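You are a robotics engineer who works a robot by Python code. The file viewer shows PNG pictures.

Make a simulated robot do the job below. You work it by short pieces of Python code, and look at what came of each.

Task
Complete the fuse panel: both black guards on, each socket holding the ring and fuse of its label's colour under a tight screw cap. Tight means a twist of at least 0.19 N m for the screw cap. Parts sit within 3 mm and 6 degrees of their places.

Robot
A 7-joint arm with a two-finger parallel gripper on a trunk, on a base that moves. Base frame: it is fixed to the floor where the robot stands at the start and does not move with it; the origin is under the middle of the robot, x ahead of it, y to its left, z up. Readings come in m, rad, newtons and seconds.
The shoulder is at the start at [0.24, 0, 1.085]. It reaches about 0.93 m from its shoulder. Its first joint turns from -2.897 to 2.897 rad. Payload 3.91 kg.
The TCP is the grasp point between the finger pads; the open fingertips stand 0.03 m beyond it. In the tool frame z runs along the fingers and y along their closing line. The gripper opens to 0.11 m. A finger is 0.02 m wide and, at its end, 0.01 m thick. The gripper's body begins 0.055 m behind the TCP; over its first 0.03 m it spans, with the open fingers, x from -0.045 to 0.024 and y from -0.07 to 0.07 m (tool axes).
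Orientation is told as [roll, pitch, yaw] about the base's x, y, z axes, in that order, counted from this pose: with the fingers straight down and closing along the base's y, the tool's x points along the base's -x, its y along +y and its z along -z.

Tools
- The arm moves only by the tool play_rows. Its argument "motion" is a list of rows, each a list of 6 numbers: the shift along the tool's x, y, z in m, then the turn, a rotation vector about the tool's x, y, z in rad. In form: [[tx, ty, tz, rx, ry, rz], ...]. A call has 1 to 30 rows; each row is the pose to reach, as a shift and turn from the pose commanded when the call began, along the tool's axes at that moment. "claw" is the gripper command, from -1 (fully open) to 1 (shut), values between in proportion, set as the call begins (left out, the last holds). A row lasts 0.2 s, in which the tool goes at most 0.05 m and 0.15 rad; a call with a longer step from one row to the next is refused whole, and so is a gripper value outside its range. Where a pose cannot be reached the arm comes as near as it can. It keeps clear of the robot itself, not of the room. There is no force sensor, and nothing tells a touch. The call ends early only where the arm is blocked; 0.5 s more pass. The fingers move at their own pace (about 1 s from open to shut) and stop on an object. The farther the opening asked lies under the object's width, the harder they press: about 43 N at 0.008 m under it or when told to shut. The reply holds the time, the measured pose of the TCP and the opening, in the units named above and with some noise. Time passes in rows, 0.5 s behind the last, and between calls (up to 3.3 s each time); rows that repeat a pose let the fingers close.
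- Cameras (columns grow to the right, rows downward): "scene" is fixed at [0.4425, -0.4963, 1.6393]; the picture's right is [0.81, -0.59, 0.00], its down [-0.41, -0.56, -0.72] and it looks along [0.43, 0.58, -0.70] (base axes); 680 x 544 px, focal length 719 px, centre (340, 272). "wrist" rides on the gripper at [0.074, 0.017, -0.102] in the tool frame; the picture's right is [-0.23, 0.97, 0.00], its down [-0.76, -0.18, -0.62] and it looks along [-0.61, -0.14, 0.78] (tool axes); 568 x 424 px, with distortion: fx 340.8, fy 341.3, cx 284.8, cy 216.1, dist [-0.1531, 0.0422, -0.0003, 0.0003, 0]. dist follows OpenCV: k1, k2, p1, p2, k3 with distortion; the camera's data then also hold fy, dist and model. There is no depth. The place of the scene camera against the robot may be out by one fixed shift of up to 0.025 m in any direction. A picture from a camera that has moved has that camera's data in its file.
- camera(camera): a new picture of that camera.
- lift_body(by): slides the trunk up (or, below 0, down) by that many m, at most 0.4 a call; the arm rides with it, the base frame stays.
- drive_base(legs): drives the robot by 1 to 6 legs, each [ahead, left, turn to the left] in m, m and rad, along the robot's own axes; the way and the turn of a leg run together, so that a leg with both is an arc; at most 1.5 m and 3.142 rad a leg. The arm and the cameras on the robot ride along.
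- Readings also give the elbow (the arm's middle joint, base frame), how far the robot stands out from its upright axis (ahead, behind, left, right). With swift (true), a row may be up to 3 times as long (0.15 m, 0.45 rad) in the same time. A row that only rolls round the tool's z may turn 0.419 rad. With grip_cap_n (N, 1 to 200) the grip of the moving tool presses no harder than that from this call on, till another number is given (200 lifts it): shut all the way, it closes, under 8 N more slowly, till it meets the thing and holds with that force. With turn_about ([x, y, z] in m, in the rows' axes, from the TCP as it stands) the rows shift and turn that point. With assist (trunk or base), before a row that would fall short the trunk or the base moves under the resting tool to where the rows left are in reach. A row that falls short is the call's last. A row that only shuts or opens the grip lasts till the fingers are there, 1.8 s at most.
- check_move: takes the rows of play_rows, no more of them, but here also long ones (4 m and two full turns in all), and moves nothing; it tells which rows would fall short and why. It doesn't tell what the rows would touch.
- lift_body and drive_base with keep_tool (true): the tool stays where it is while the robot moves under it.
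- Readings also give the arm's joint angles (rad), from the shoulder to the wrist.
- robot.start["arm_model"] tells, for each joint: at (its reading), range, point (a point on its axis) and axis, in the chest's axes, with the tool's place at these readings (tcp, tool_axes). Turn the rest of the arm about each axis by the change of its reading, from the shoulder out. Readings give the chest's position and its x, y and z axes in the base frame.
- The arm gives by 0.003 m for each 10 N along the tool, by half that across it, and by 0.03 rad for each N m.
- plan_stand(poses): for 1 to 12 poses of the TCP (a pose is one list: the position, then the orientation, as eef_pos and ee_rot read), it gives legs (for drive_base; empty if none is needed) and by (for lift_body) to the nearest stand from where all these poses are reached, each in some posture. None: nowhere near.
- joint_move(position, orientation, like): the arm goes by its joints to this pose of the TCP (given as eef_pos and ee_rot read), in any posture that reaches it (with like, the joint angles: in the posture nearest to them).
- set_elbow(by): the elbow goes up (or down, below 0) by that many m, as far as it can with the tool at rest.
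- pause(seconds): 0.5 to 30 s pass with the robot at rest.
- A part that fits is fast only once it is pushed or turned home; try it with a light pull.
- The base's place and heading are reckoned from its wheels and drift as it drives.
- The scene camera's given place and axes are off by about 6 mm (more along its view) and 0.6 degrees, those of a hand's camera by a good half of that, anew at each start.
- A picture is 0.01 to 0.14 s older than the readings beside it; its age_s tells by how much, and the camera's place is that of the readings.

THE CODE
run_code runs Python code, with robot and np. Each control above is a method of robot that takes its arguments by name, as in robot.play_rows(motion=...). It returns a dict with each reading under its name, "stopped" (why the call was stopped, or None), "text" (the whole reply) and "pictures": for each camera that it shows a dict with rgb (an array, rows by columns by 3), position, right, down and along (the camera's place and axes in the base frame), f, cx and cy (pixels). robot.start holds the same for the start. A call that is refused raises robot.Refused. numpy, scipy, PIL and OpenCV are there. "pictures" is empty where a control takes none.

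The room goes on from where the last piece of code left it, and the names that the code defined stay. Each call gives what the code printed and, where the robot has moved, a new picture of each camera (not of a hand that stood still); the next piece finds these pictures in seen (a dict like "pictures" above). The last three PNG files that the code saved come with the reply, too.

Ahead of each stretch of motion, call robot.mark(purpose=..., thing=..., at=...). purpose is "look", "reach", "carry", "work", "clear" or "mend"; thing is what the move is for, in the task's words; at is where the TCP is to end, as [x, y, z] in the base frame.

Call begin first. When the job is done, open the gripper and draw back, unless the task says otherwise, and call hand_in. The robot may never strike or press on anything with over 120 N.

Request:
begin()

```text
The code runs in /workdir/runs/start0.
clock: 0.0
eef_pos: [0.3078, 0.4615, 1.1081]
ee_rot: [0.0, 0.0, -0.001]
grip_width: 0.1099
joint angles: [-0.463, 1.972, -1.304, 1.737, -1.124, 1.747, -0.848]
elbow: [0.5181, 0.1754, 1.2319]
trunk travel left (down, up): [-0.6, 0.082]
robot x, y, heading: [0.0003, -0.0021, 0.001]
stands out: [0.593, 0.34, 0.531, 0.34]
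chest position: [0.1407, 0.0001, 1.0845]
chest axes: [[1.0, 0.0, 0.0], [0.0, 1.0, 0.0], [0.0, 0.0, 1.0]]
at 0 s; pictures: scene, wrist
```

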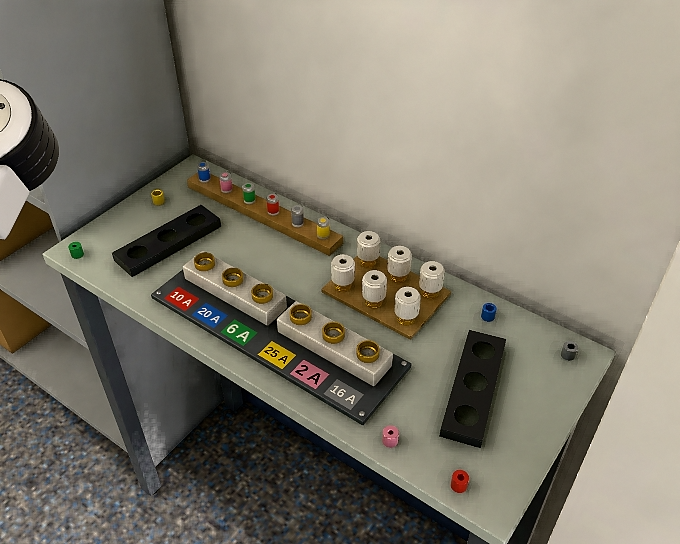

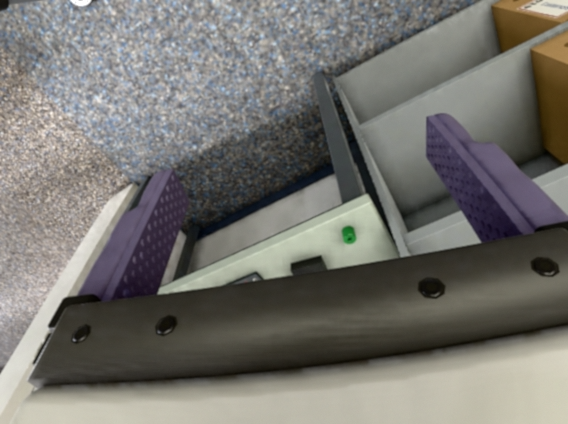

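```python
import json, cv2
from PIL import Image
s=robot.start
for k,v in s.items():
    if k not in ('pictures',): print(k, ':', v)
for c,p in s['pictures'].items():
    print(c, {k:(v if k!='rgb' else v.shape) for k,v in p.items()})
im=s['pictures']['scene']['rgb']
def crop(im,x0,y0,x1,y1,sc,name,interp=cv2.INTER_CUBIC):
    c=cv2.resize(im[y0:y1,x0:x1],None,fx=sc,fy=sc,interpolation=interp)
    Image.fromarray(c).save(name)
crop(im,40,140,360,370,4,'a.png')
crop(im,250,210,620,520,3.5,'b.png')
```

```text
stopped : None
text : clock: 0.0
eef_pos: [0.3078, 0.4615, 1.1081]
ee_rot: [0.0, 0.0, -0.001]
grip_width: 0.1099
joint angles: [-0.463, 1.972, -1.304, 1.737, -1.124, 1.747, -0.848]
elbow: [0.5181, 0.1754, 1.2319]
trunk travel left (down, up): [-0.6, 0.082]
robot x, y, heading: [0.0003, -0.0021, 0.001]
stands out: [0.593, 0.34, 0.531, 0.34]
chest position: [0.1407, 0.0001, 1.0845]
chest axes: [[1.0, 0.0, 0.0], [0.0, 1.0, 0.0], [0.0, 0.0, 1.0]]
clock : 0.0
eef_pos : [0.3078, 0.4615, 1.1081]
ee_rot : [0.0, 0.0, -0.001]
grip_width : 0.1099
joint angles : [-0.463, 1.972, -1.304, 1.737, -1.124, 1.747, -0.848]
elbow : [0.5181, 0.1754, 1.2319]
trunk travel left (down, up) : [-0.6, 0.082]
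robot x, y, heading : [0.0003, -0.0021, 0.001]
stands out : [0.593, 0.34, 0.531, 0.34]
chest position : [0.1407, 0.0001, 1.0845]
chest axes : [[1.0, 0.0, 0.0], [0.0, 1.0, 0.0], [0.0, 0.0, 1.0]]
arm_model : {'at': [-0.46234, 1.97222, -1.30306, 1.73713, -1.12347, 1.74673, -0.84753], 'range': [[-2.86234, 2.86234], [-1.15192, 2.16421], [-2.56563, 2.56563], [0.03491, 2.56563], [-2.86234, 2.86234], [-2.00713, 2.00713], [-3.00197, 3.00197]], 'point': [[0.1, 0.0, 0.1], [0.1, 0.0, 0.0], [0.189, 0.0443, 0.0422], [0.3782, 0.1766, 0.1493], [0.3287, 0.2807, 0.1845], [0.1691, 0.4613, 0.2275], [0.1691, 0.4613, 0.1575]], 'axis': [[0.0, 0.0, -1.0], [0.446, -0.895, 0.0], [0.8239, 0.4105, 0.3908], [-0.2193, -0.4049, 0.8877], [-0.6518, 0.7378, 0.1755], [-0.7494, -0.6621, 0.0001], [-0.0004, 0.0003, -1.0]], 'slides': [False, False, False, False, False, False, False], 'tcp': [0.169, 0.4613, 0.0225], 'tool_axes': [[-1.0, -0.0004, 0.0004], [-0.0004, 1.0, 0.0003], [-0.0004, 0.0003, -1.0]]}
scene {'position': array([ 0.4425, -0.4963,  1.6393]), 'right': array([ 0.8063, -0.5916,  0.    ]), 'down': array([-0.4112, -0.5605, -0.7188]), 'along': array([ 0.4252,  0.5796, -0.6952]), 'f': 719.2, 'cx': 340.0, 'cy': 272.0, 'age_s': 0.04, 'rgb': (544, 680, 3)}
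wrist {'position': array([0.2364, 0.4777, 1.211 ]), 'right': array([0.2272, 0.9738, 0.0011]), 'down': array([ 0.7615, -0.1785,  0.6231]), 'along': array([ 0.607 , -0.1407, -0.7821]), 'f': 340.8, 'cx': 284.8, 'cy': 216.1, 'fy': 341.3, 'dist': array([-0.1531,  0.0422, -0.0003,  0.0003,  0.    ]), 'model': 'radial', 'age_s': 0.052, 'rgb': (424, 568, 3)}
at 0 s; pictures: a.png, b.png
```

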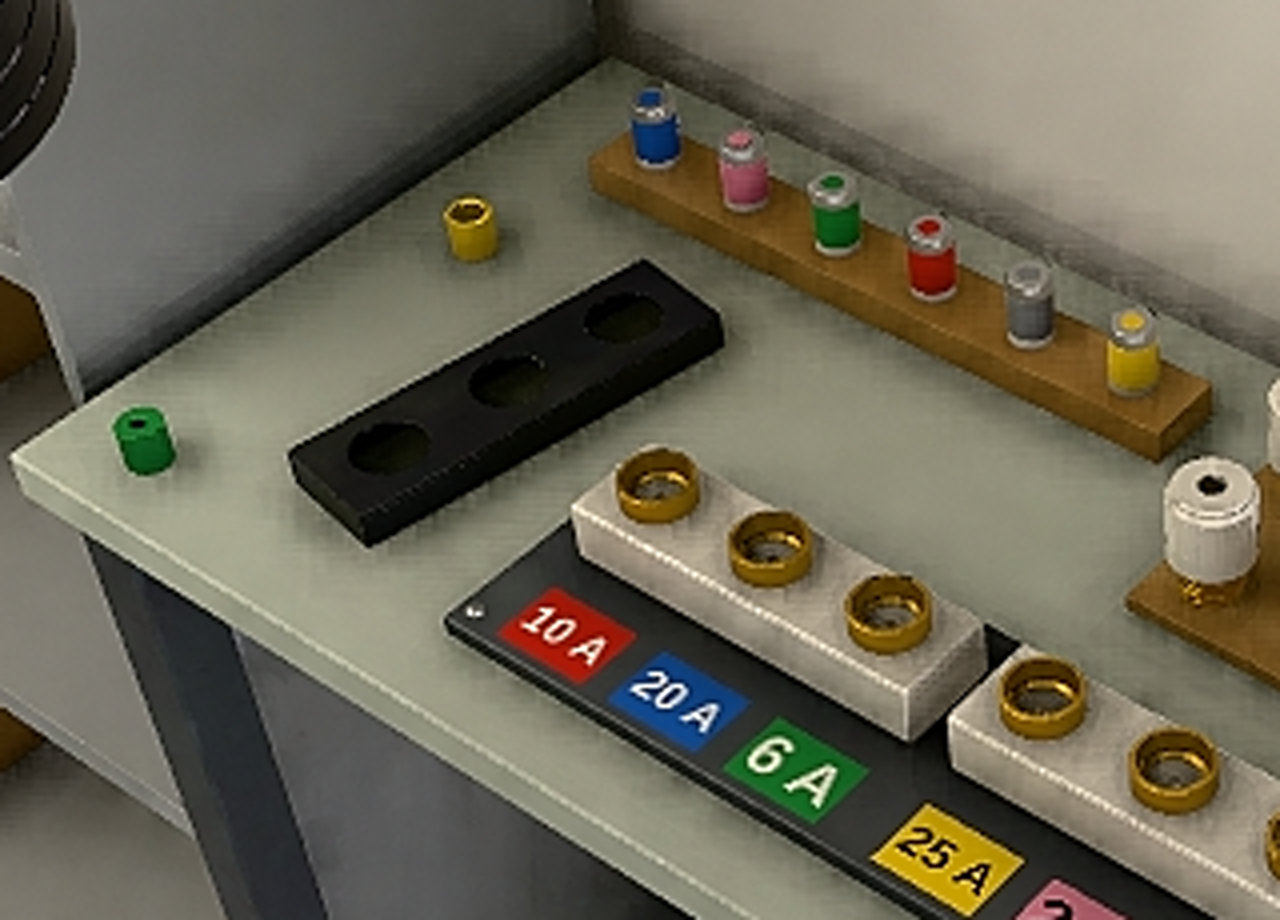

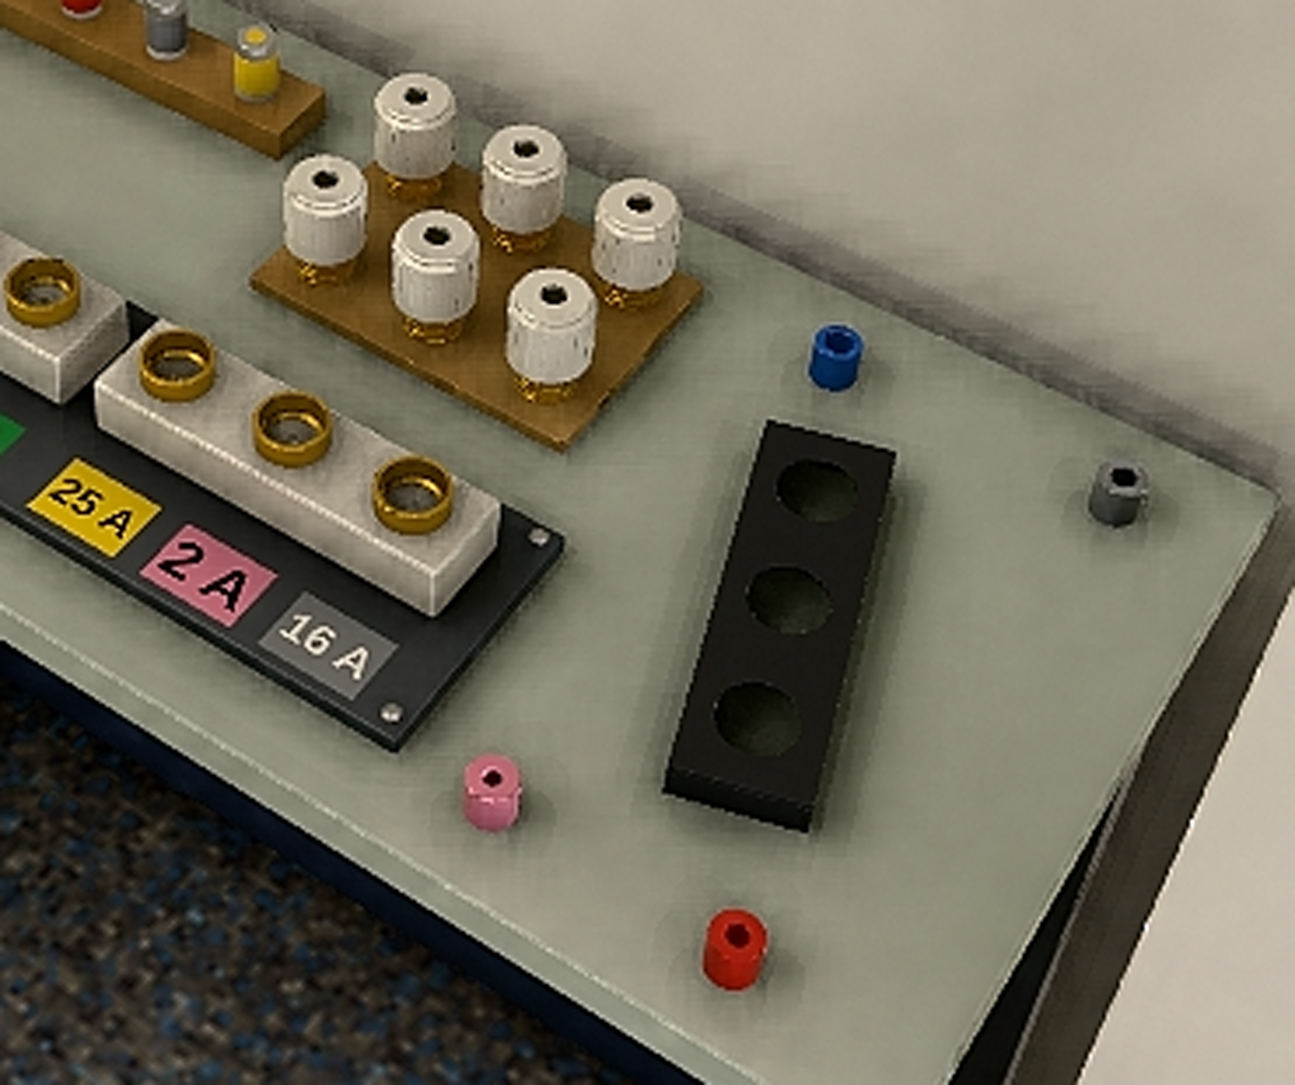

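```python
from scipy.spatial.transform import Rotation as Rot
def grab(cam,n=6):
    ps=[robot.camera(camera=cam) for i in range(n)]
    p=dict(ps[-1]['pictures'][cam])
    p['rgb']=np.mean([q['pictures'][cam]['rgb'].astype(float) for q in ps],0).round().astype(np.uint8)
    p['position']=np.mean([q['pictures'][cam]['position'] for q in ps],0)
    for k in ('right','down','along'):
        v=np.mean([q['pictures'][cam][k] for q in ps],0); p[k]=v/np.linalg.norm(v)
    p['all']=ps
    return p
S0=grab('scene',8); W0=grab('wrist',8)
print(S0['all'][-1]['text'])
for q in W0['all']: print(q['pictures']['wrist']['position'],q['pictures']['wrist']['along'],q.get('eef_pos'),q.get('ee_rot'))
def ray(p,u,v):
    if 'dist' in p:
        K=np.array([[p['f'],0,p['cx']],[0,p['fy'],p['cy']],[0,0,1]])
        x,y=cv2.undistortPointsIter(np.array([[[u,v]]],float),K,np.array(p['dist']),None,None,(cv2.TERM_CRITERIA_COUNT|cv2.TERM_CRITERIA_EPS,50,1e-10))[0,0]
    else:
        x=(u-p['cx'])/p['f']; y=(v-p['cy'])/p['f']
    d=p['along']+x*p['right']+y*p['down']
    return np.array(p['position']), d/np.linalg.norm(d)
def onz(p,u,v,z):
    o,d=ray(p,u,v); return o+d*(z-o[2])/d[2]
def proj(p,X):
    X=np.atleast_2d(X)-p['position']
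    x=X@p['right']/(X@p['along']); y=X@p['down']/(X@p['along'])
    if 'dist' in p:
        k1,k2,p1,p2,k3=p['dist']; r2=x*x+y*y; f=1+k1*r2+k2*r2*r2+k3*r2**3
        x,y=x*f+2*p1*x*y+p2*(r2+2*x*x), y*f+p1*(r2+2*y*y)+2*p2*x*y
    return np.stack([p['cx']+p['f']*x,p['cy']+p.get('fy',p['f'])*y],-1)
def tri(obs):
    A=np.zeros((3,3));b=np.zeros(3)
    for p,u,v in obs:
        o,d=ray(p,u,v);M=np.eye(3)-np.outer(d,d);A+=M;b+=M@o
    X=np.linalg.solve(A,b)
    return X,[np.linalg.norm(np.cross(X-ray(p,u,v)[0],ray(p,u,v)[1])) for p,u,v in obs]
print(tri([(S0,76,249.5),(W0,349,235)]))
print(tri([(S0,43,254),(W0,369,194.5)]))
crop(W0['rgb'],150,140,430,310,4,'a.png')
crop(S0['rgb'],170,230,410,400,6,'b.png')
crop(S0['rgb'],180,150,460,340,5,'c.png')
```

```text
taken
[0.2364 0.4777 1.211 ] [ 0.607  -0.1407 -0.7821] None None
[0.2364 0.4777 1.211 ] [ 0.607  -0.1407 -0.7821] None None
[0.2364 0.4777 1.211 ] [ 0.607  -0.1407 -0.7821] None None
[0.2364 0.4777 1.211 ] [ 0.607  -0.1407 -0.7821] None None
[0.2364 0.4777 1.211 ] [ 0.607  -0.1407 -0.7821] None None
[0.2364 0.4777 1.211 ] [ 0.607  -0.1407 -0.7821] None None
[0.2364 0.4777 1.211 ] [ 0.607  -0.1407 -0.7821] None None
[0.2364 0.4777 1.211 ] [ 0.607  -0.1407 -0.7821] None None
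(array([0.61277253, 0.49818161, 0.81235905]), [np.float64(0.005553234065541402), np.float64(0.005553234065541378)])
(array([0.56237114, 0.54063376, 0.791761  ]), [np.float64(0.010560488549105785), np.float64(0.010560488549105851)])
at 0 s; pictures: a.png, b.png, c.png
```

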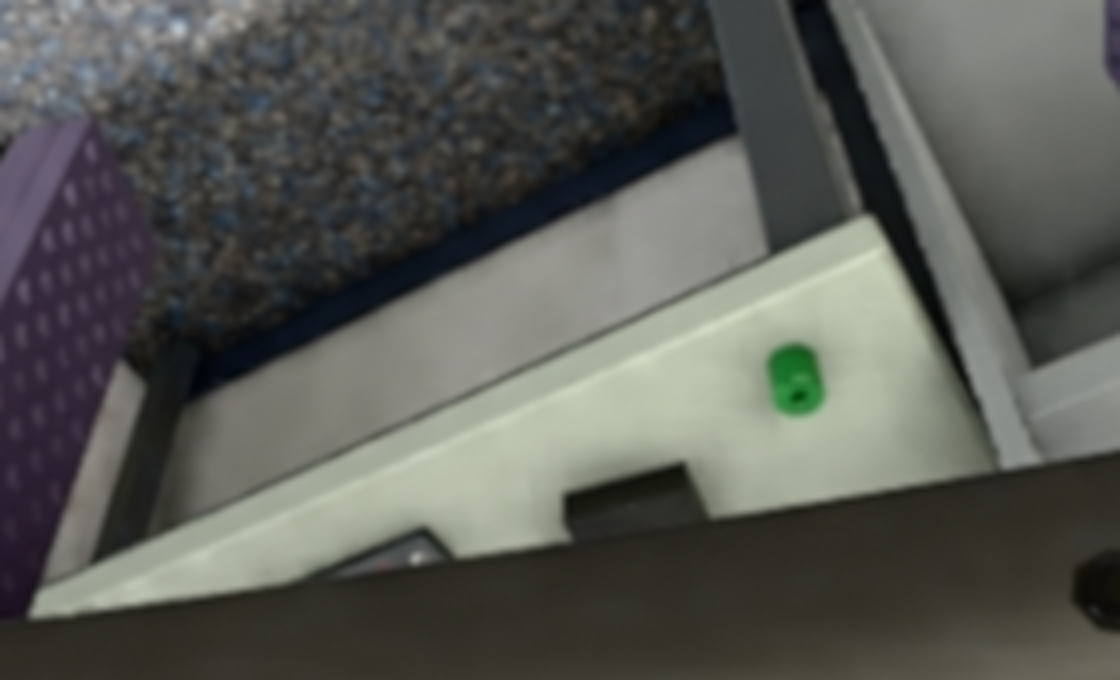

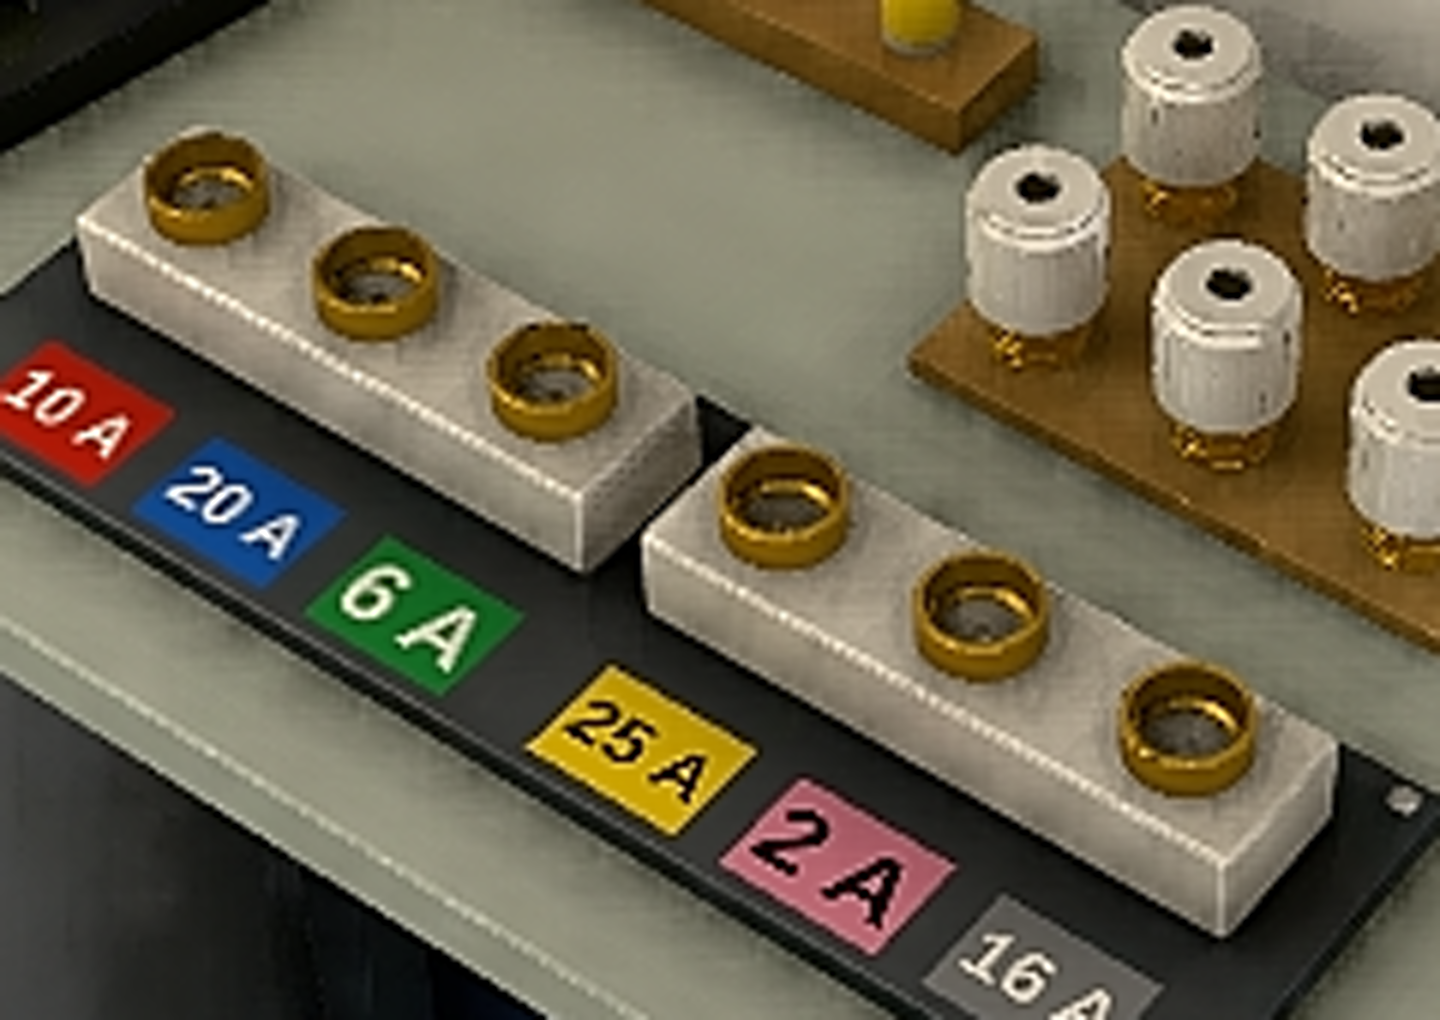

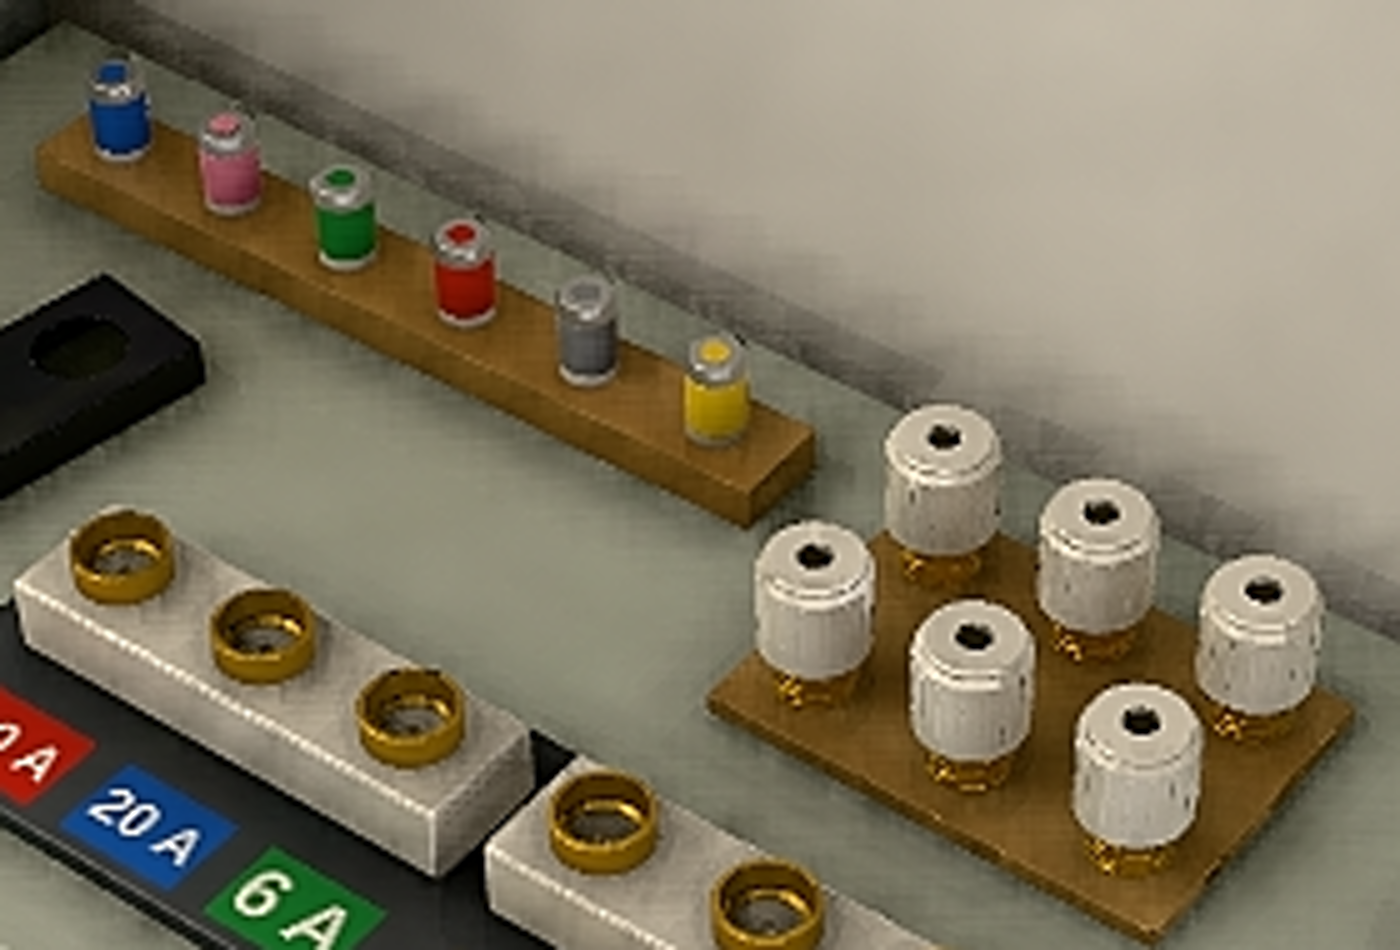

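```python
zt=0.80
pts={'cornerFL':(43,254,0),'cornerBL':(192,154,0),'cornerBR':(615,351,0),'edgeR':(520,512,0),'edgeF':(467,520,0),
'rgreen':(76,249.5,.01),'ryellow':(157.5,197,.01),'rblue':(489,312,.01),'rgrey':(569.5,351,.01),'rpink':(391,436.5,.01),'rred':(460,481.5,.01),
's1':(204.5,258.7,.05),'s2':(232.7,274.5,.05),'s3':(262,290.5,.05),'s4':(300.7,311.3,.05),'s5':(333.5,329.3,.05),'s6':(368,348,.05),
'fblue':(202.8,164.6,.055),'fpink':(225,175,.055),'fgreen':(248,185.6,.055),'fred':(272,196.6,.055),'fgrey':(297.5,208.5,.055),'fyellow':(323,220.4,.055),
'c1':(343,261.2,.065),'c2':(374.6,277.2,.065),'c3':(408,294,.065),'c4':(368.6,237.6,.065),'c5':(400,252.4,.065),'c6':(432.6,268.2,.065),
'gL1':(137.5,252,.02),'gL2':(167,235.5,.02),'gL3':(196,219.5,.02),'gR1':(466.5,415.5,.02),'gR2':(475.5,381.5,.02),'gR3':(483.5,350.3,.02)}
P0={k:onz(S0,u,v,zt+h) for k,(u,v,h) in pts.items()}
for k,v in P0.items(): print(k,v.round(4), 'px mm',round(np.linalg.norm(v-S0['position'])/719*1000,2))
def topview(p,z,x0,x1,y0,y1,res):
    xs=np.arange(x1,x0,-res); ys=np.arange(y1,y0,-res)
    X,Y=np.meshgrid(xs,ys,indexing='ij')
    uv=proj(p,np.stack([X.ravel(),Y.ravel(),np.full(X.size,z)],-1)).reshape(X.shape+(2,)).astype(np.float32)
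    return cv2.remap(p['rgb'],uv[...,0],uv[...,1],cv2.INTER_CUBIC)
Image.fromarray(topview(S0,zt,0.45,1.2,-0.5,0.7,0.001)).save('a.png')
```

```text
cornerFL [0.5696 0.5422 0.8   ] px mm 1.87
cornerBL [0.9176 0.6571 0.8   ] px mm 2.09
cornerBR [ 1.1887 -0.1799  0.8   ] px mm 1.62
edgeR [ 0.8821 -0.2769  0.8   ] px mm 1.35
edgeF [ 0.8214 -0.2455  0.8   ] px mm 1.33
rgreen [0.6177 0.5075 0.81  ] px mm 1.83
ryellow [0.7948 0.5575 0.81  ] px mm 1.93
rblue [ 1.0848 -0.0159  0.81  ] px mm 1.6
rgrey [ 1.1252 -0.1436  0.81  ] px mm 1.57
rpink [ 0.8171 -0.1013  0.81  ] px mm 1.38
rred [ 0.8458 -0.2051  0.81  ] px mm 1.34
s1 [0.7676 0.3156 0.85  ] px mm 1.64
s2 [0.7858 0.257  0.85  ] px mm 1.59
s3 [0.8043 0.1997 0.85  ] px mm 1.55
s4 [0.8279 0.1284 0.85  ] px mm 1.5
s5 [0.8465 0.0704 0.85  ] px mm 1.46
s6 [0.8654 0.0127 0.85  ] px mm 1.43
fblue [0.8865 0.5392 0.855 ] px mm 1.91
fpink [0.9036 0.4867 0.855 ] px mm 1.86
fgreen [0.921  0.4346 0.855 ] px mm 1.82
fred [0.9386 0.3822 0.855 ] px mm 1.78
fgrey [0.9563 0.3281 0.855 ] px mm 1.74
fyellow [0.9734 0.276  0.855 ] px mm 1.7
c1 [0.9343 0.1662 0.865 ] px mm 1.57
c2 [0.9522 0.1085 0.865 ] px mm 1.54
c3 [0.9703 0.0506 0.865 ] px mm 1.51
c4 [1.0013 0.1867 0.865 ] px mm 1.63
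c5 [1.0197 0.1289 0.865 ] px mm 1.6
c6 [1.0374 0.0708 0.865 ] px mm 1.57
gL1 [0.6969 0.428  0.82  ] px mm 1.75
gL2 [0.7561 0.437  0.82  ] px mm 1.78
gL3 [0.817  0.4457 0.82  ] px mm 1.81
gR1 [ 0.9163 -0.141   0.82  ] px mm 1.41
gR2 [ 0.9664 -0.1065  0.82  ] px mm 1.46
gR3 [ 1.0159 -0.072   0.82  ] px mm 1.51
at 0 s; pictures: a.png
```

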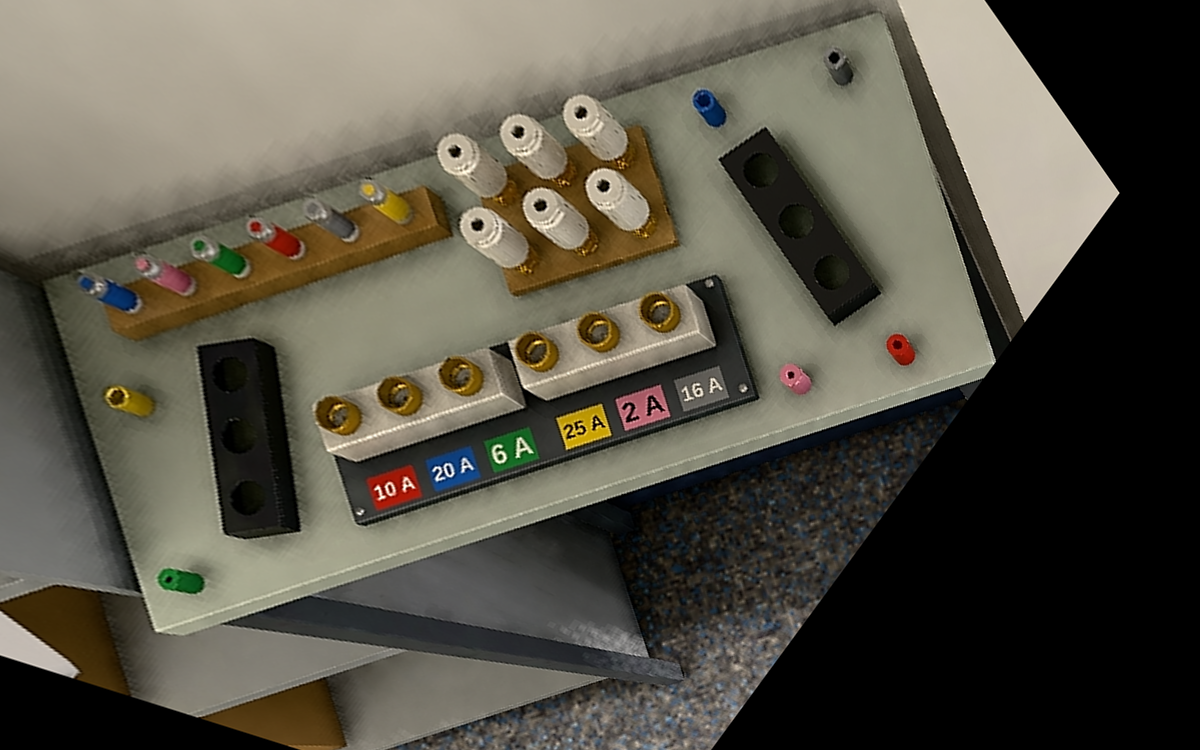

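```python
AM=s['arm_model']; q0=np.array(AM['at']); QR=np.array(AM['range'])
PT=np.array(AM['point']); AX=np.array(AM['axis']); AX/=np.linalg.norm(AX,axis=1)[:,None]
Rt0=Rot.from_matrix(np.array(AM['tool_axes']).T).as_matrix(); tcp0=np.array(AM['tcp'])
def fk(q,full=False):
    R=np.eye(3);t=np.zeros(3);ps=[];axs=[]
    for i in range(7):
        ps.append(R@PT[i]+t);axs.append(R@AX[i])
        Ri=Rot.from_rotvec(AX[i]*(q[i]-q0[i])).as_matrix()
        t=t+R@(PT[i]-Ri@PT[i]);R=R@Ri
    if full: return R@tcp0+t,R@Rt0,np.array(ps),np.array(axs)
    return R@tcp0+t,R@Rt0
RD=np.diag([-1.,1,-1])
def Rof(rpy): return Rot.from_euler('xyz',rpy).as_matrix()@RD
def rpyof(R): return Rot.from_matrix(R@RD).as_euler('xyz')
for q in ([0,0,0,0,0,0,0],[0,np.pi/2,0,0,0,0,0],[0,2.0,0,1.2,0,-0.8,0],[0,2.0,0,1.2,0,0.8,0],[0,2.0,0,-1.2,0,0.8,0]):
    p,R,ps,ax=fk(np.array(q,float),True);print(q,p.round(3),R[:,2].round(2),R[:,0].round(2),'elb',ps[3].round(3),'wr',ps[5].round(3))
th=np.arctan2(P0['s6'][0]-P0['s1'][0],P0['s1'][1]-P0['s6'][1]);print(np.degrees(th))
U=np.array([np.cos(th),np.sin(th),0]);V=np.array([-np.sin(th),np.cos(th),0])
for k,v in P0.items(): print(k,round(v@U,3),round(v@V,3))
crop(S0['rgb'],480,200,680,544,3,'a.png')
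crop(W0['rgb'],0,100,284,424,3,'b.png')
crop(S0['rgb'],0,0,260,544,2,'c.png')
```

```text
[0, 0, 0, 0, 0, 0, 0] [ 0.1   -0.    -0.925] [ 0. -0. -1.] [-1. -0. -0.] elb [ 0.135 -0.    -0.36 ] wr [ 0.1  -0.   -0.72]
[0, 1.5707963267948966, 0, 0, 0, 0, 0] [ 1.025 -0.     0.   ] [ 1. -0.  0.] [ 0. -0. -1.] elb [ 0.46  -0.     0.035] wr [ 0.82 -0.    0.  ]
[0, 2.0, 0, 1.2, 0, -0.8, 0] [ 0.565 -0.     0.695] [ 0.68 -0.    0.74] [ 0.74 -0.   -0.68] elb [ 0.413 -0.     0.182] wr [ 0.427 -0.     0.543]
[0, 2.0, 0, 1.2, 0, 0.8, 0] [ 0.272 -0.     0.677] [-0.76  0.    0.65] [ 0.65 -0.    0.76] elb [ 0.413 -0.     0.182] wr [ 0.427 -0.     0.543]
[0, 2.0, 0, -1.2, 0, 0.8, 0] [ 0.851 -0.    -0.088] [ 1.   -0.    0.03] [ 0.03 -0.   -1.  ] elb [ 0.413 -0.     0.182] wr [ 0.646 -0.    -0.094]
17.881606336544394
cornerFL 0.709 0.341
cornerBL 1.075 0.344
cornerBR 1.076 -0.536
edgeR 0.754 -0.534
edgeF 0.706 -0.486
rgreen 0.744 0.293
ryellow 0.928 0.287
rblue 1.027 -0.348
rgrey 1.027 -0.482
rpink 0.747 -0.347
rred 0.742 -0.455
s1 0.827 0.065
s2 0.827 0.003
s3 0.827 -0.057
s4 0.827 -0.132
s5 0.827 -0.193
s6 0.827 -0.254
fblue 1.009 0.241
fpink 1.009 0.186
fgreen 1.01 0.131
fred 1.011 0.076
fgrey 1.011 0.019
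fyellow 1.011 -0.036
c1 0.94 -0.129
c2 0.939 -0.189
c3 0.939 -0.25
c4 1.01 -0.13
c5 1.01 -0.19
c6 1.009 -0.251
gL1 0.795 0.193
gL2 0.854 0.184
gL3 0.914 0.173
gR1 0.829 -0.416
gR2 0.887 -0.398
gR3 0.945 -0.38
at 0 s; pictures: a.png, b.png, c.png
```

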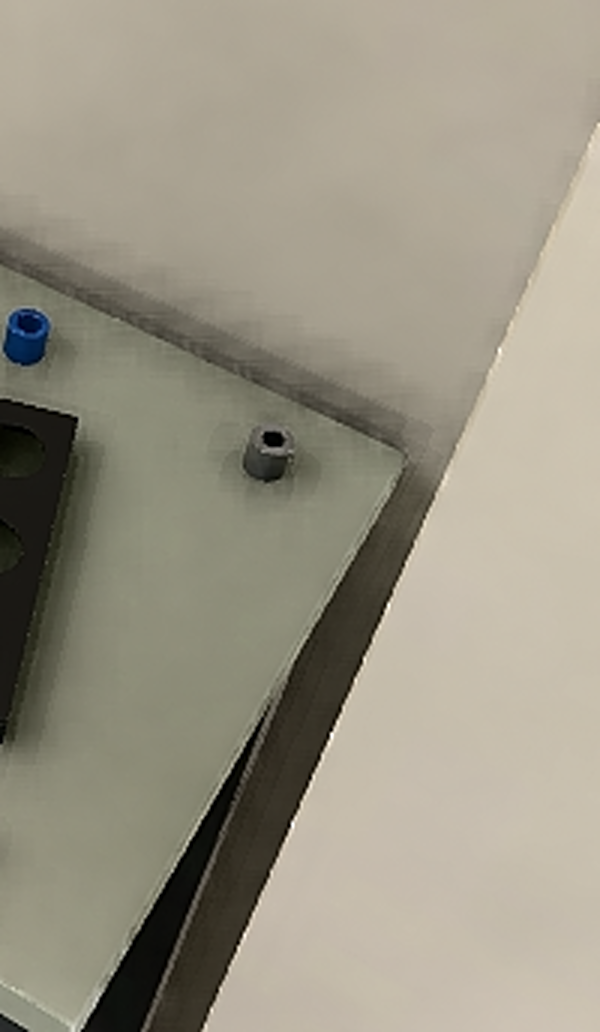

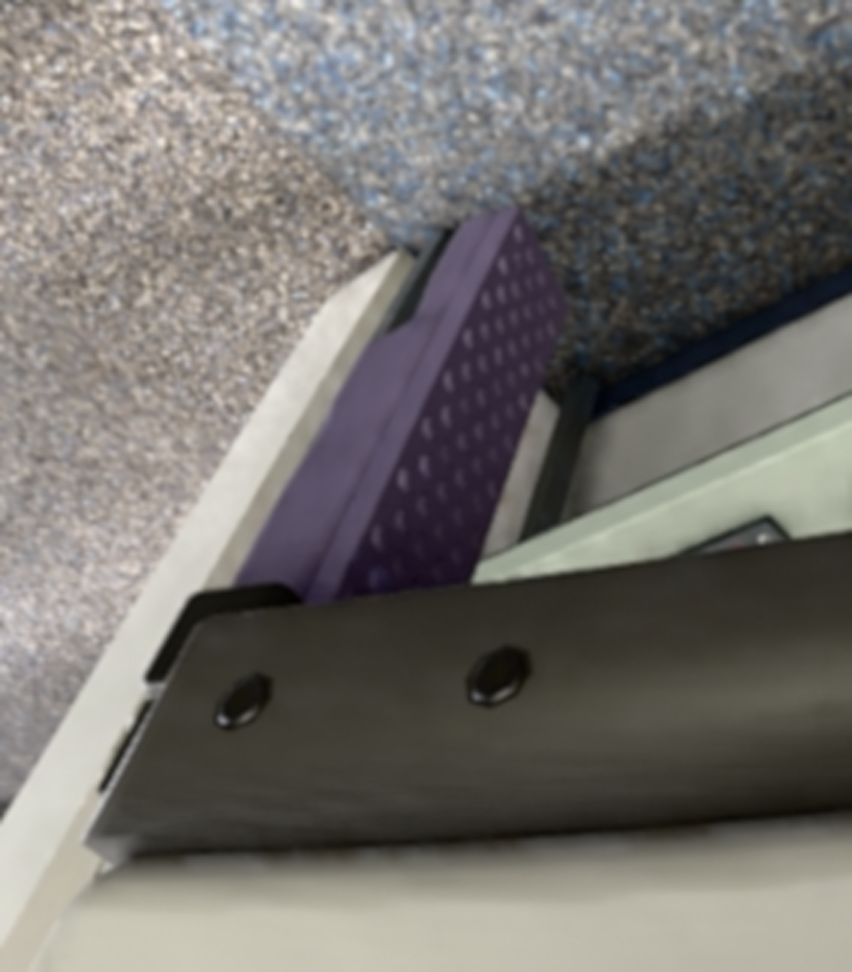

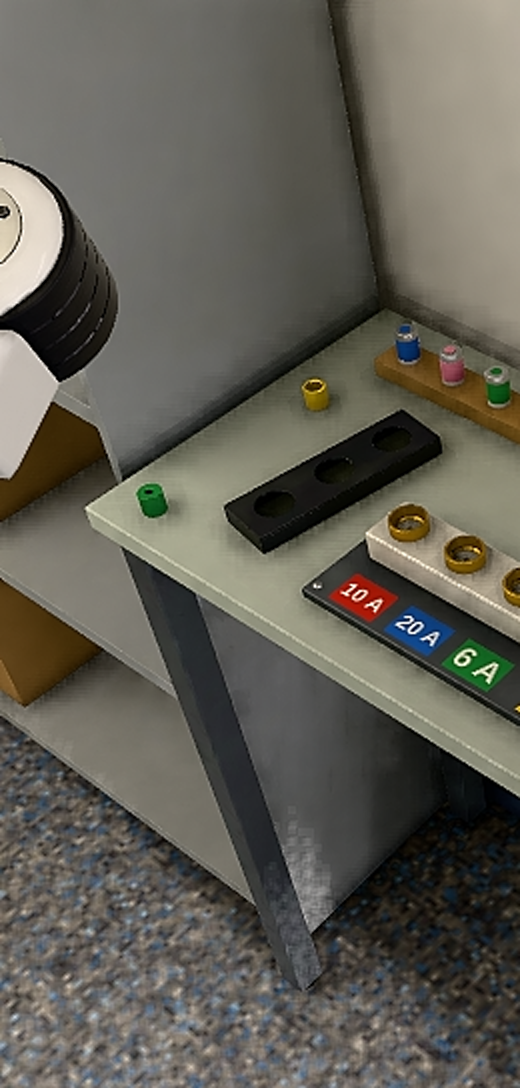

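```python
def uv(X): X=np.asarray(X); return np.array([X@U,X@V,X[2]])
def xyz(u,v,z): return u*U+v*V+np.array([0,0,z])
for n,(a,b) in {'pier L':(134,183),'pier R':(110,199),'leg':(146,177),'legL':(320,72),'shelfFront':(338,76),'skirt':(250,207)}.items(): print(n,uv(onz(W0,a,b,0)).round(3))
for n,(a,b) in {'shelf corner floor':(152,468),'leg':(154,495),'shelf back':(220,408)}.items(): print(n,uv(onz(S0,a,b,0)).round(3))
# planes through camera
for z in (0.8,1.0,1.2,1.3): print(z,uv(onz(S0,680,240,z)).round(3),uv(onz(S0,548,544,z)).round(3))
for z in (0,0.4,0.8): print('shelf back edge',z,uv(onz(S0,189,146,z)).round(3))
print(uv(S0['position']))
# shelf side plane: intersect front edge ray with plane
def onplane(p,a,b,n,d):
    o,r=ray(p,a,b); return o+r*(d-o@n)/(r@n)
for vv in (0.35,0.36,0.37,0.38): print(vv,uv(onplane(S0,60,238,V,vv)).round(3),uv(onplane(S0,188,146,V,vv)).round(3),uv(onplane(S0,164,0,V,vv)).round(3))
def ik(p,R,q,w=None,it=60):
    q=q.copy()
    for _ in range(it):
        pp,RR,ps,ax=fk(q,True)
        e=np.r_[p-pp,Rot.from_matrix(R@RR.T).as_rotvec()]
        if np.abs(e).max()<1e-6: break
        J=np.r_[np.cross(ax,pp-ps).T,ax.T]
        dq=J.T@np.linalg.solve(J@J.T+1e-4*np.eye(6),e)
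        q=np.clip(q+dq*min(1,0.2/np.abs(dq).max()),QR[:,0],QR[:,1])
    return q,np.abs(e).max()
def sim(stand,zc,wps,q):
    # stand: u,v,heading rel. to table; wps: u,v,z,yaw rel. table
    Rb=Rot.from_euler('z',stand[2]).as_matrix(); c=np.array([stand[0],stand[1],0])+Rb@np.array([0.1407,0,zc])
    out=[]
    p,R=fk(q); cur=np.r_[Rb@p+c, rpyof(Rb@R)[2]]
    for n,w in wps:
        w=np.array(w,float)
        for t in np.linspace(0,1,20)[1:]:
            x=cur+(w-cur)*t
            q,e=ik(Rb.T@(x[:3]-c),Rb.T@Rof([0,0,x[3]]),q)
        cur=w; ps=fk(q,True)[2]
        print(n,q.round(2),'err',round(e,4),'elb',(Rb@ps[3]+c).round(2))
    return q
wps=[('view',(0.74,0.0,0.98,0)),('pink',(0.747,-0.347,0.845,0)),('s5',(0.827,-0.193,0.9,0)),('red',(0.742,-0.455,0.845,0)),('s1',(0.827,0.065,0.9,0)),('green',(0.744,0.293,0.845,-0.5)),('yellow',(0.928,0.287,0.845,0.8)),('blue',(1.027,-0.348,0.845,0)),('grey',(1.027,-0.482,0.845,-0.7)),('fblue',(1.009,0.241,0.88,0)),('c',(1.01,-0.19,0.87,0))]
for st in [(0.24,-0.10,0),(0.28,-0.10,0)]:
    print(st); sim(st,1.0845,wps,q0)
```

```text
pier L [ 0.704 -0.58   0.   ]
pier R [ 0.704 -0.744  0.   ]
leg [ 0.711 -0.512  0.   ]
legL [0.715 0.32  0.   ]
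shelfFront [0.759 0.368 0.   ]
skirt [ 1.075 -0.22   0.   ]
shelf corner floor [0.776 0.352 0.   ]
leg [0.727 0.292 0.   ]
shelf back [1.015 0.337 0.   ]
0.8 [ 1.388 -0.537  0.8  ] [ 0.736 -0.58   0.8  ]
1.0 [ 1.121 -0.554  1.   ] [ 0.625 -0.587  1.   ]
1.2 [ 0.855 -0.571  1.2  ] [ 0.514 -0.593  1.2  ]
1.3 [ 0.721 -0.58   1.3  ] [ 0.458 -0.597  1.3  ]
shelf back edge 0 [1.877 1.3   0.   ]
shelf back edge 0.4 [1.484 0.834 0.4  ]
shelf back edge 0.8 [1.092 0.369 0.8  ]
[ 0.2687347  -0.60819537  1.6393    ]
0.35 [0.752 0.35  0.801] [1.074 0.35  0.817] [1.077 0.35  1.115]
0.36 [0.757 0.36  0.792] [1.082 0.36  0.809] [1.085 0.36  1.109]
0.37 [0.762 0.37  0.784] [1.091 0.37  0.8  ] [1.094 0.37  1.104]
0.38 [0.767 0.38  0.775] [1.099 0.38  0.792] [1.102 0.38  1.098]
(0.24, -0.1, 0)
view [ 0.82  1.47 -1.17  2.5  -1.3   1.89 -1.44] err 0.0 elb [ 0.75 -0.34  1.06]
pink [ 1.89  1.17 -1.49  2.28 -1.84  1.89 -2.81] err 0.0 elb [ 0.41 -0.43  0.95]
s5 [ 1.36  1.22 -1.34  2.3  -1.69  1.97 -2.27] err 0.0 elb [ 0.59 -0.43  0.97]
red [ 1.95  1.55 -1.65  2.02 -1.62  1.51 -3.  ] err 0.0621 elb [ 0.38 -0.45  1.07]
s1 [ 0.66  1.6  -1.53  2.22 -1.52  1.59 -1.59] err 0.0 elb [ 0.79 -0.29  1.1 ]
green [-0.03  1.53 -1.63  1.91 -1.63  1.52 -0.71] err 0.0 elb [ 0.84 -0.06  1.07]
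yellow [-0.    1.55 -1.63  1.42 -1.59  1.51 -2.52] err 0.0 elb [ 0.84 -0.06  1.07]
blue [ 1.11  1.57 -1.66  1.38 -1.56  1.49 -2.88] err 0.0 elb [ 0.67 -0.41  1.08]
grey [ 1.1   1.56 -1.65  0.99 -1.54  1.49 -2.56] err 0.0 elb [ 0.67 -0.41  1.08]
fblue [ 0.04  1.6  -1.61  1.23 -1.53  1.54 -1.95] err 0.0 elb [ 0.84 -0.08  1.09]
c [ 1.    1.6  -1.62  1.66 -1.54  1.51 -2.48] err 0.0 elb [ 0.71 -0.38  1.09]
(0.28, -0.1, 0)
view [ 0.8   1.47 -1.13  2.57 -1.24  1.89 -1.31] err 0.0293 elb [ 0.79 -0.34  1.06]
pink [ 2.02  1.15 -1.51  2.37 -1.83  1.91 -2.85] err 0.0 elb [ 0.41 -0.41  0.94]
s5 [ 1.45  1.2  -1.35  2.42 -1.67  1.99 -2.23] err 0.0 elb [ 0.6  -0.43  0.96]
red [ 2.05  1.62 -1.7   2.1  -1.59  1.44 -3.  ] err 0.0975 elb [ 0.38 -0.43  1.1 ]
s1 [ 0.68  1.69 -1.56  2.33 -1.48  1.5  -1.49] err 0.0 elb [ 0.82 -0.3   1.13]
green [-0.07  1.61 -1.69  1.98 -1.58  1.45 -0.59] err 0.0 elb [ 0.88 -0.04  1.1 ]
yellow [ 0.01  1.6  -1.68  1.55 -1.54  1.46 -2.4 ] err 0.0 elb [ 0.88 -0.07  1.09]
blue [ 1.22  1.64 -1.73  1.55 -1.5   1.42 -2.82] err 0.0 elb [ 0.68 -0.43  1.1 ]
grey [ 1.23  1.62 -1.74  1.19 -1.46  1.43 -2.49] err 0.0 elb [ 0.67 -0.43  1.1 ]
fblue [ 0.09  1.66 -1.67  1.4  -1.47  1.48 -1.84] err 0.0 elb [ 0.88 -0.1   1.11]
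c [ 1.08  1.68 -1.68  1.82 -1.49  1.44 -2.42] err 0.0 elb [ 0.72 -0.4   1.12]
at 0 s; pictures: none, as the robot has not moved
```

```python
LOG=[]
robot.mark(purpose="reach",thing="pink ring",at=list(xyz(0.55,0.37,1.108).round(3)))
r=robot.drive_base(legs=[[0.253,-0.043,0.312]])
print(r['text']); LOG.append(r)
```

```text
clock: 2.1
eef_pos: [0.4061, 0.5301, 1.1074]
ee_rot: [0.001, 0.0, 0.313]
grip_width: 0.1099
joint angles: [-0.463, 1.972, -1.304, 1.737, -1.124, 1.747, -0.848]
elbow: [0.6906, 0.3254, 1.234]
trunk travel left (down, up): [-0.6, 0.082]
robot x, y, heading: [0.2556, -0.002, 0.314]
stands out: [0.593, 0.34, 0.531, 0.34]
chest position: [0.3864, 0.0382, 1.0838]
chest axes: [[0.9514, 0.308, -0.0003], [-0.308, 0.9514, 0.0], [0.0003, 0.0001, 1.0]]
at 2 s; pictures: scene, wrist
```

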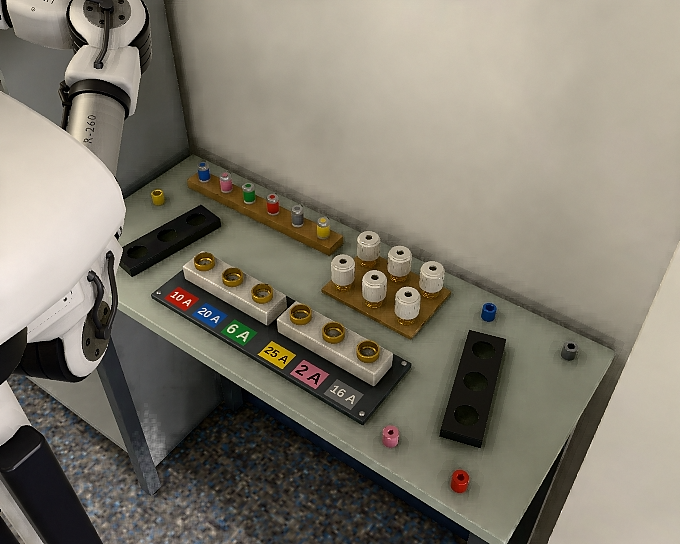

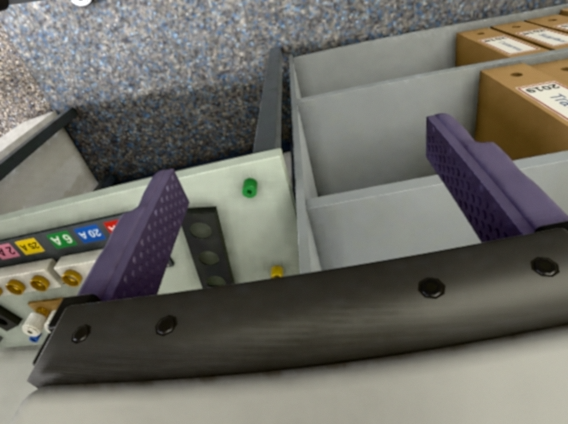

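```python
W1=grab('wrist',6)
np.set_printoptions(precision=5,suppress=True,linewidth=160)
def camR(p):
    M=np.array([p['right'],p['down'],p['along']]).T
    u_,s_,vt=np.linalg.svd(M); return u_@vt
for p in (s['pictures']['wrist'],W0,seen['wrist'],W1):
    print(p['position'],p['right'],p['down'],p['along'])
for p,rr in ((W0,s),(W1,r)):
    R=Rof(rr['ee_rot']); print(R.T@(p['position']-rr['eef_pos'])); print((R.T@camR(p)).T)
    Rc=np.array(rr['chest axes']).T; print('cam in chest',Rc.T@(p['position']-rr['chest position']), 'tcp in chest',Rc.T@(np.array(rr['eef_pos'])-rr['chest position']))
print(r.keys(), uv(r['eef_pos']), uv(r['chest position']))
print(tri([(W0,349,235),(W1,250,187.5)]), uv(tri([(W0,349,235),(W1,250,187.5)])[0]))
c=robot.check_move(motion=[[-0.2,-0.3,0.12,0,0,0],[-0.2,-0.71,0.2,0,0,0]])
print(c)
crop(W1['rgb'],0,130,330,360,4,'a.png')
```

```text
[0.2364 0.4777 1.211 ] [0.2272 0.9738 0.0011] [ 0.7615 -0.1785  0.6231] [ 0.607  -0.1407 -0.7821]
[0.2364 0.4777 1.211 ] [0.22721 0.97385 0.0011 ] [ 0.7615 -0.1785  0.6231] [ 0.60702 -0.14071 -0.78213]
[0.3299 0.5231 1.2112] [-0.0842  0.9965 -0.0005] [0.7799 0.0662 0.6224] [ 0.6203  0.052  -0.7826]
[0.3299 0.5231 1.2112] [-0.0842   0.99645 -0.0005 ] [0.7799 0.0662 0.6224] [ 0.62032  0.052   -0.78262]
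[ 0.07142  0.01613 -0.1029 ]
[[-0.22627  0.97406 -0.00115]
 [-0.76169 -0.17768 -0.62311]
 [-0.60715 -0.14011  0.78213]]
cam in chest [0.0957 0.4776 0.1265] tcp in chest [0.1671 0.4614 0.0236]
[ 0.07465  0.01691 -0.10378]
[[-0.22673  0.97396  0.00148]
 [-0.76235 -0.17652 -0.62262]
 [-0.60615 -0.14229  0.78252]]
cam in chest [0.09556 0.47874 0.12743] tcp in chest [0.17024 0.46193 0.02366]
dict_keys(['stopped', 'text', 'clock', 'eef_pos', 'ee_rot', 'grip_width', 'joint angles', 'elbow', 'trunk travel left (down, up)', 'robot x, y, heading', 'stands out', 'chest position', 'chest axes', 'pictures']) [0.54925 0.3798  1.1074 ] [ 0.37946 -0.08229  1.0838 ]
(array([0.58748, 0.49632, 0.83098]), [np.float64(0.0016432384821551897), np.float64(0.001643238482155243)]) [0.71149 0.29196 0.83098]
{'stopped': None, 'text': 'every row is in reach', 'every row is in reach': '', 'pictures': {}}
at 2 s; pictures: scene, wrist, a.png
```

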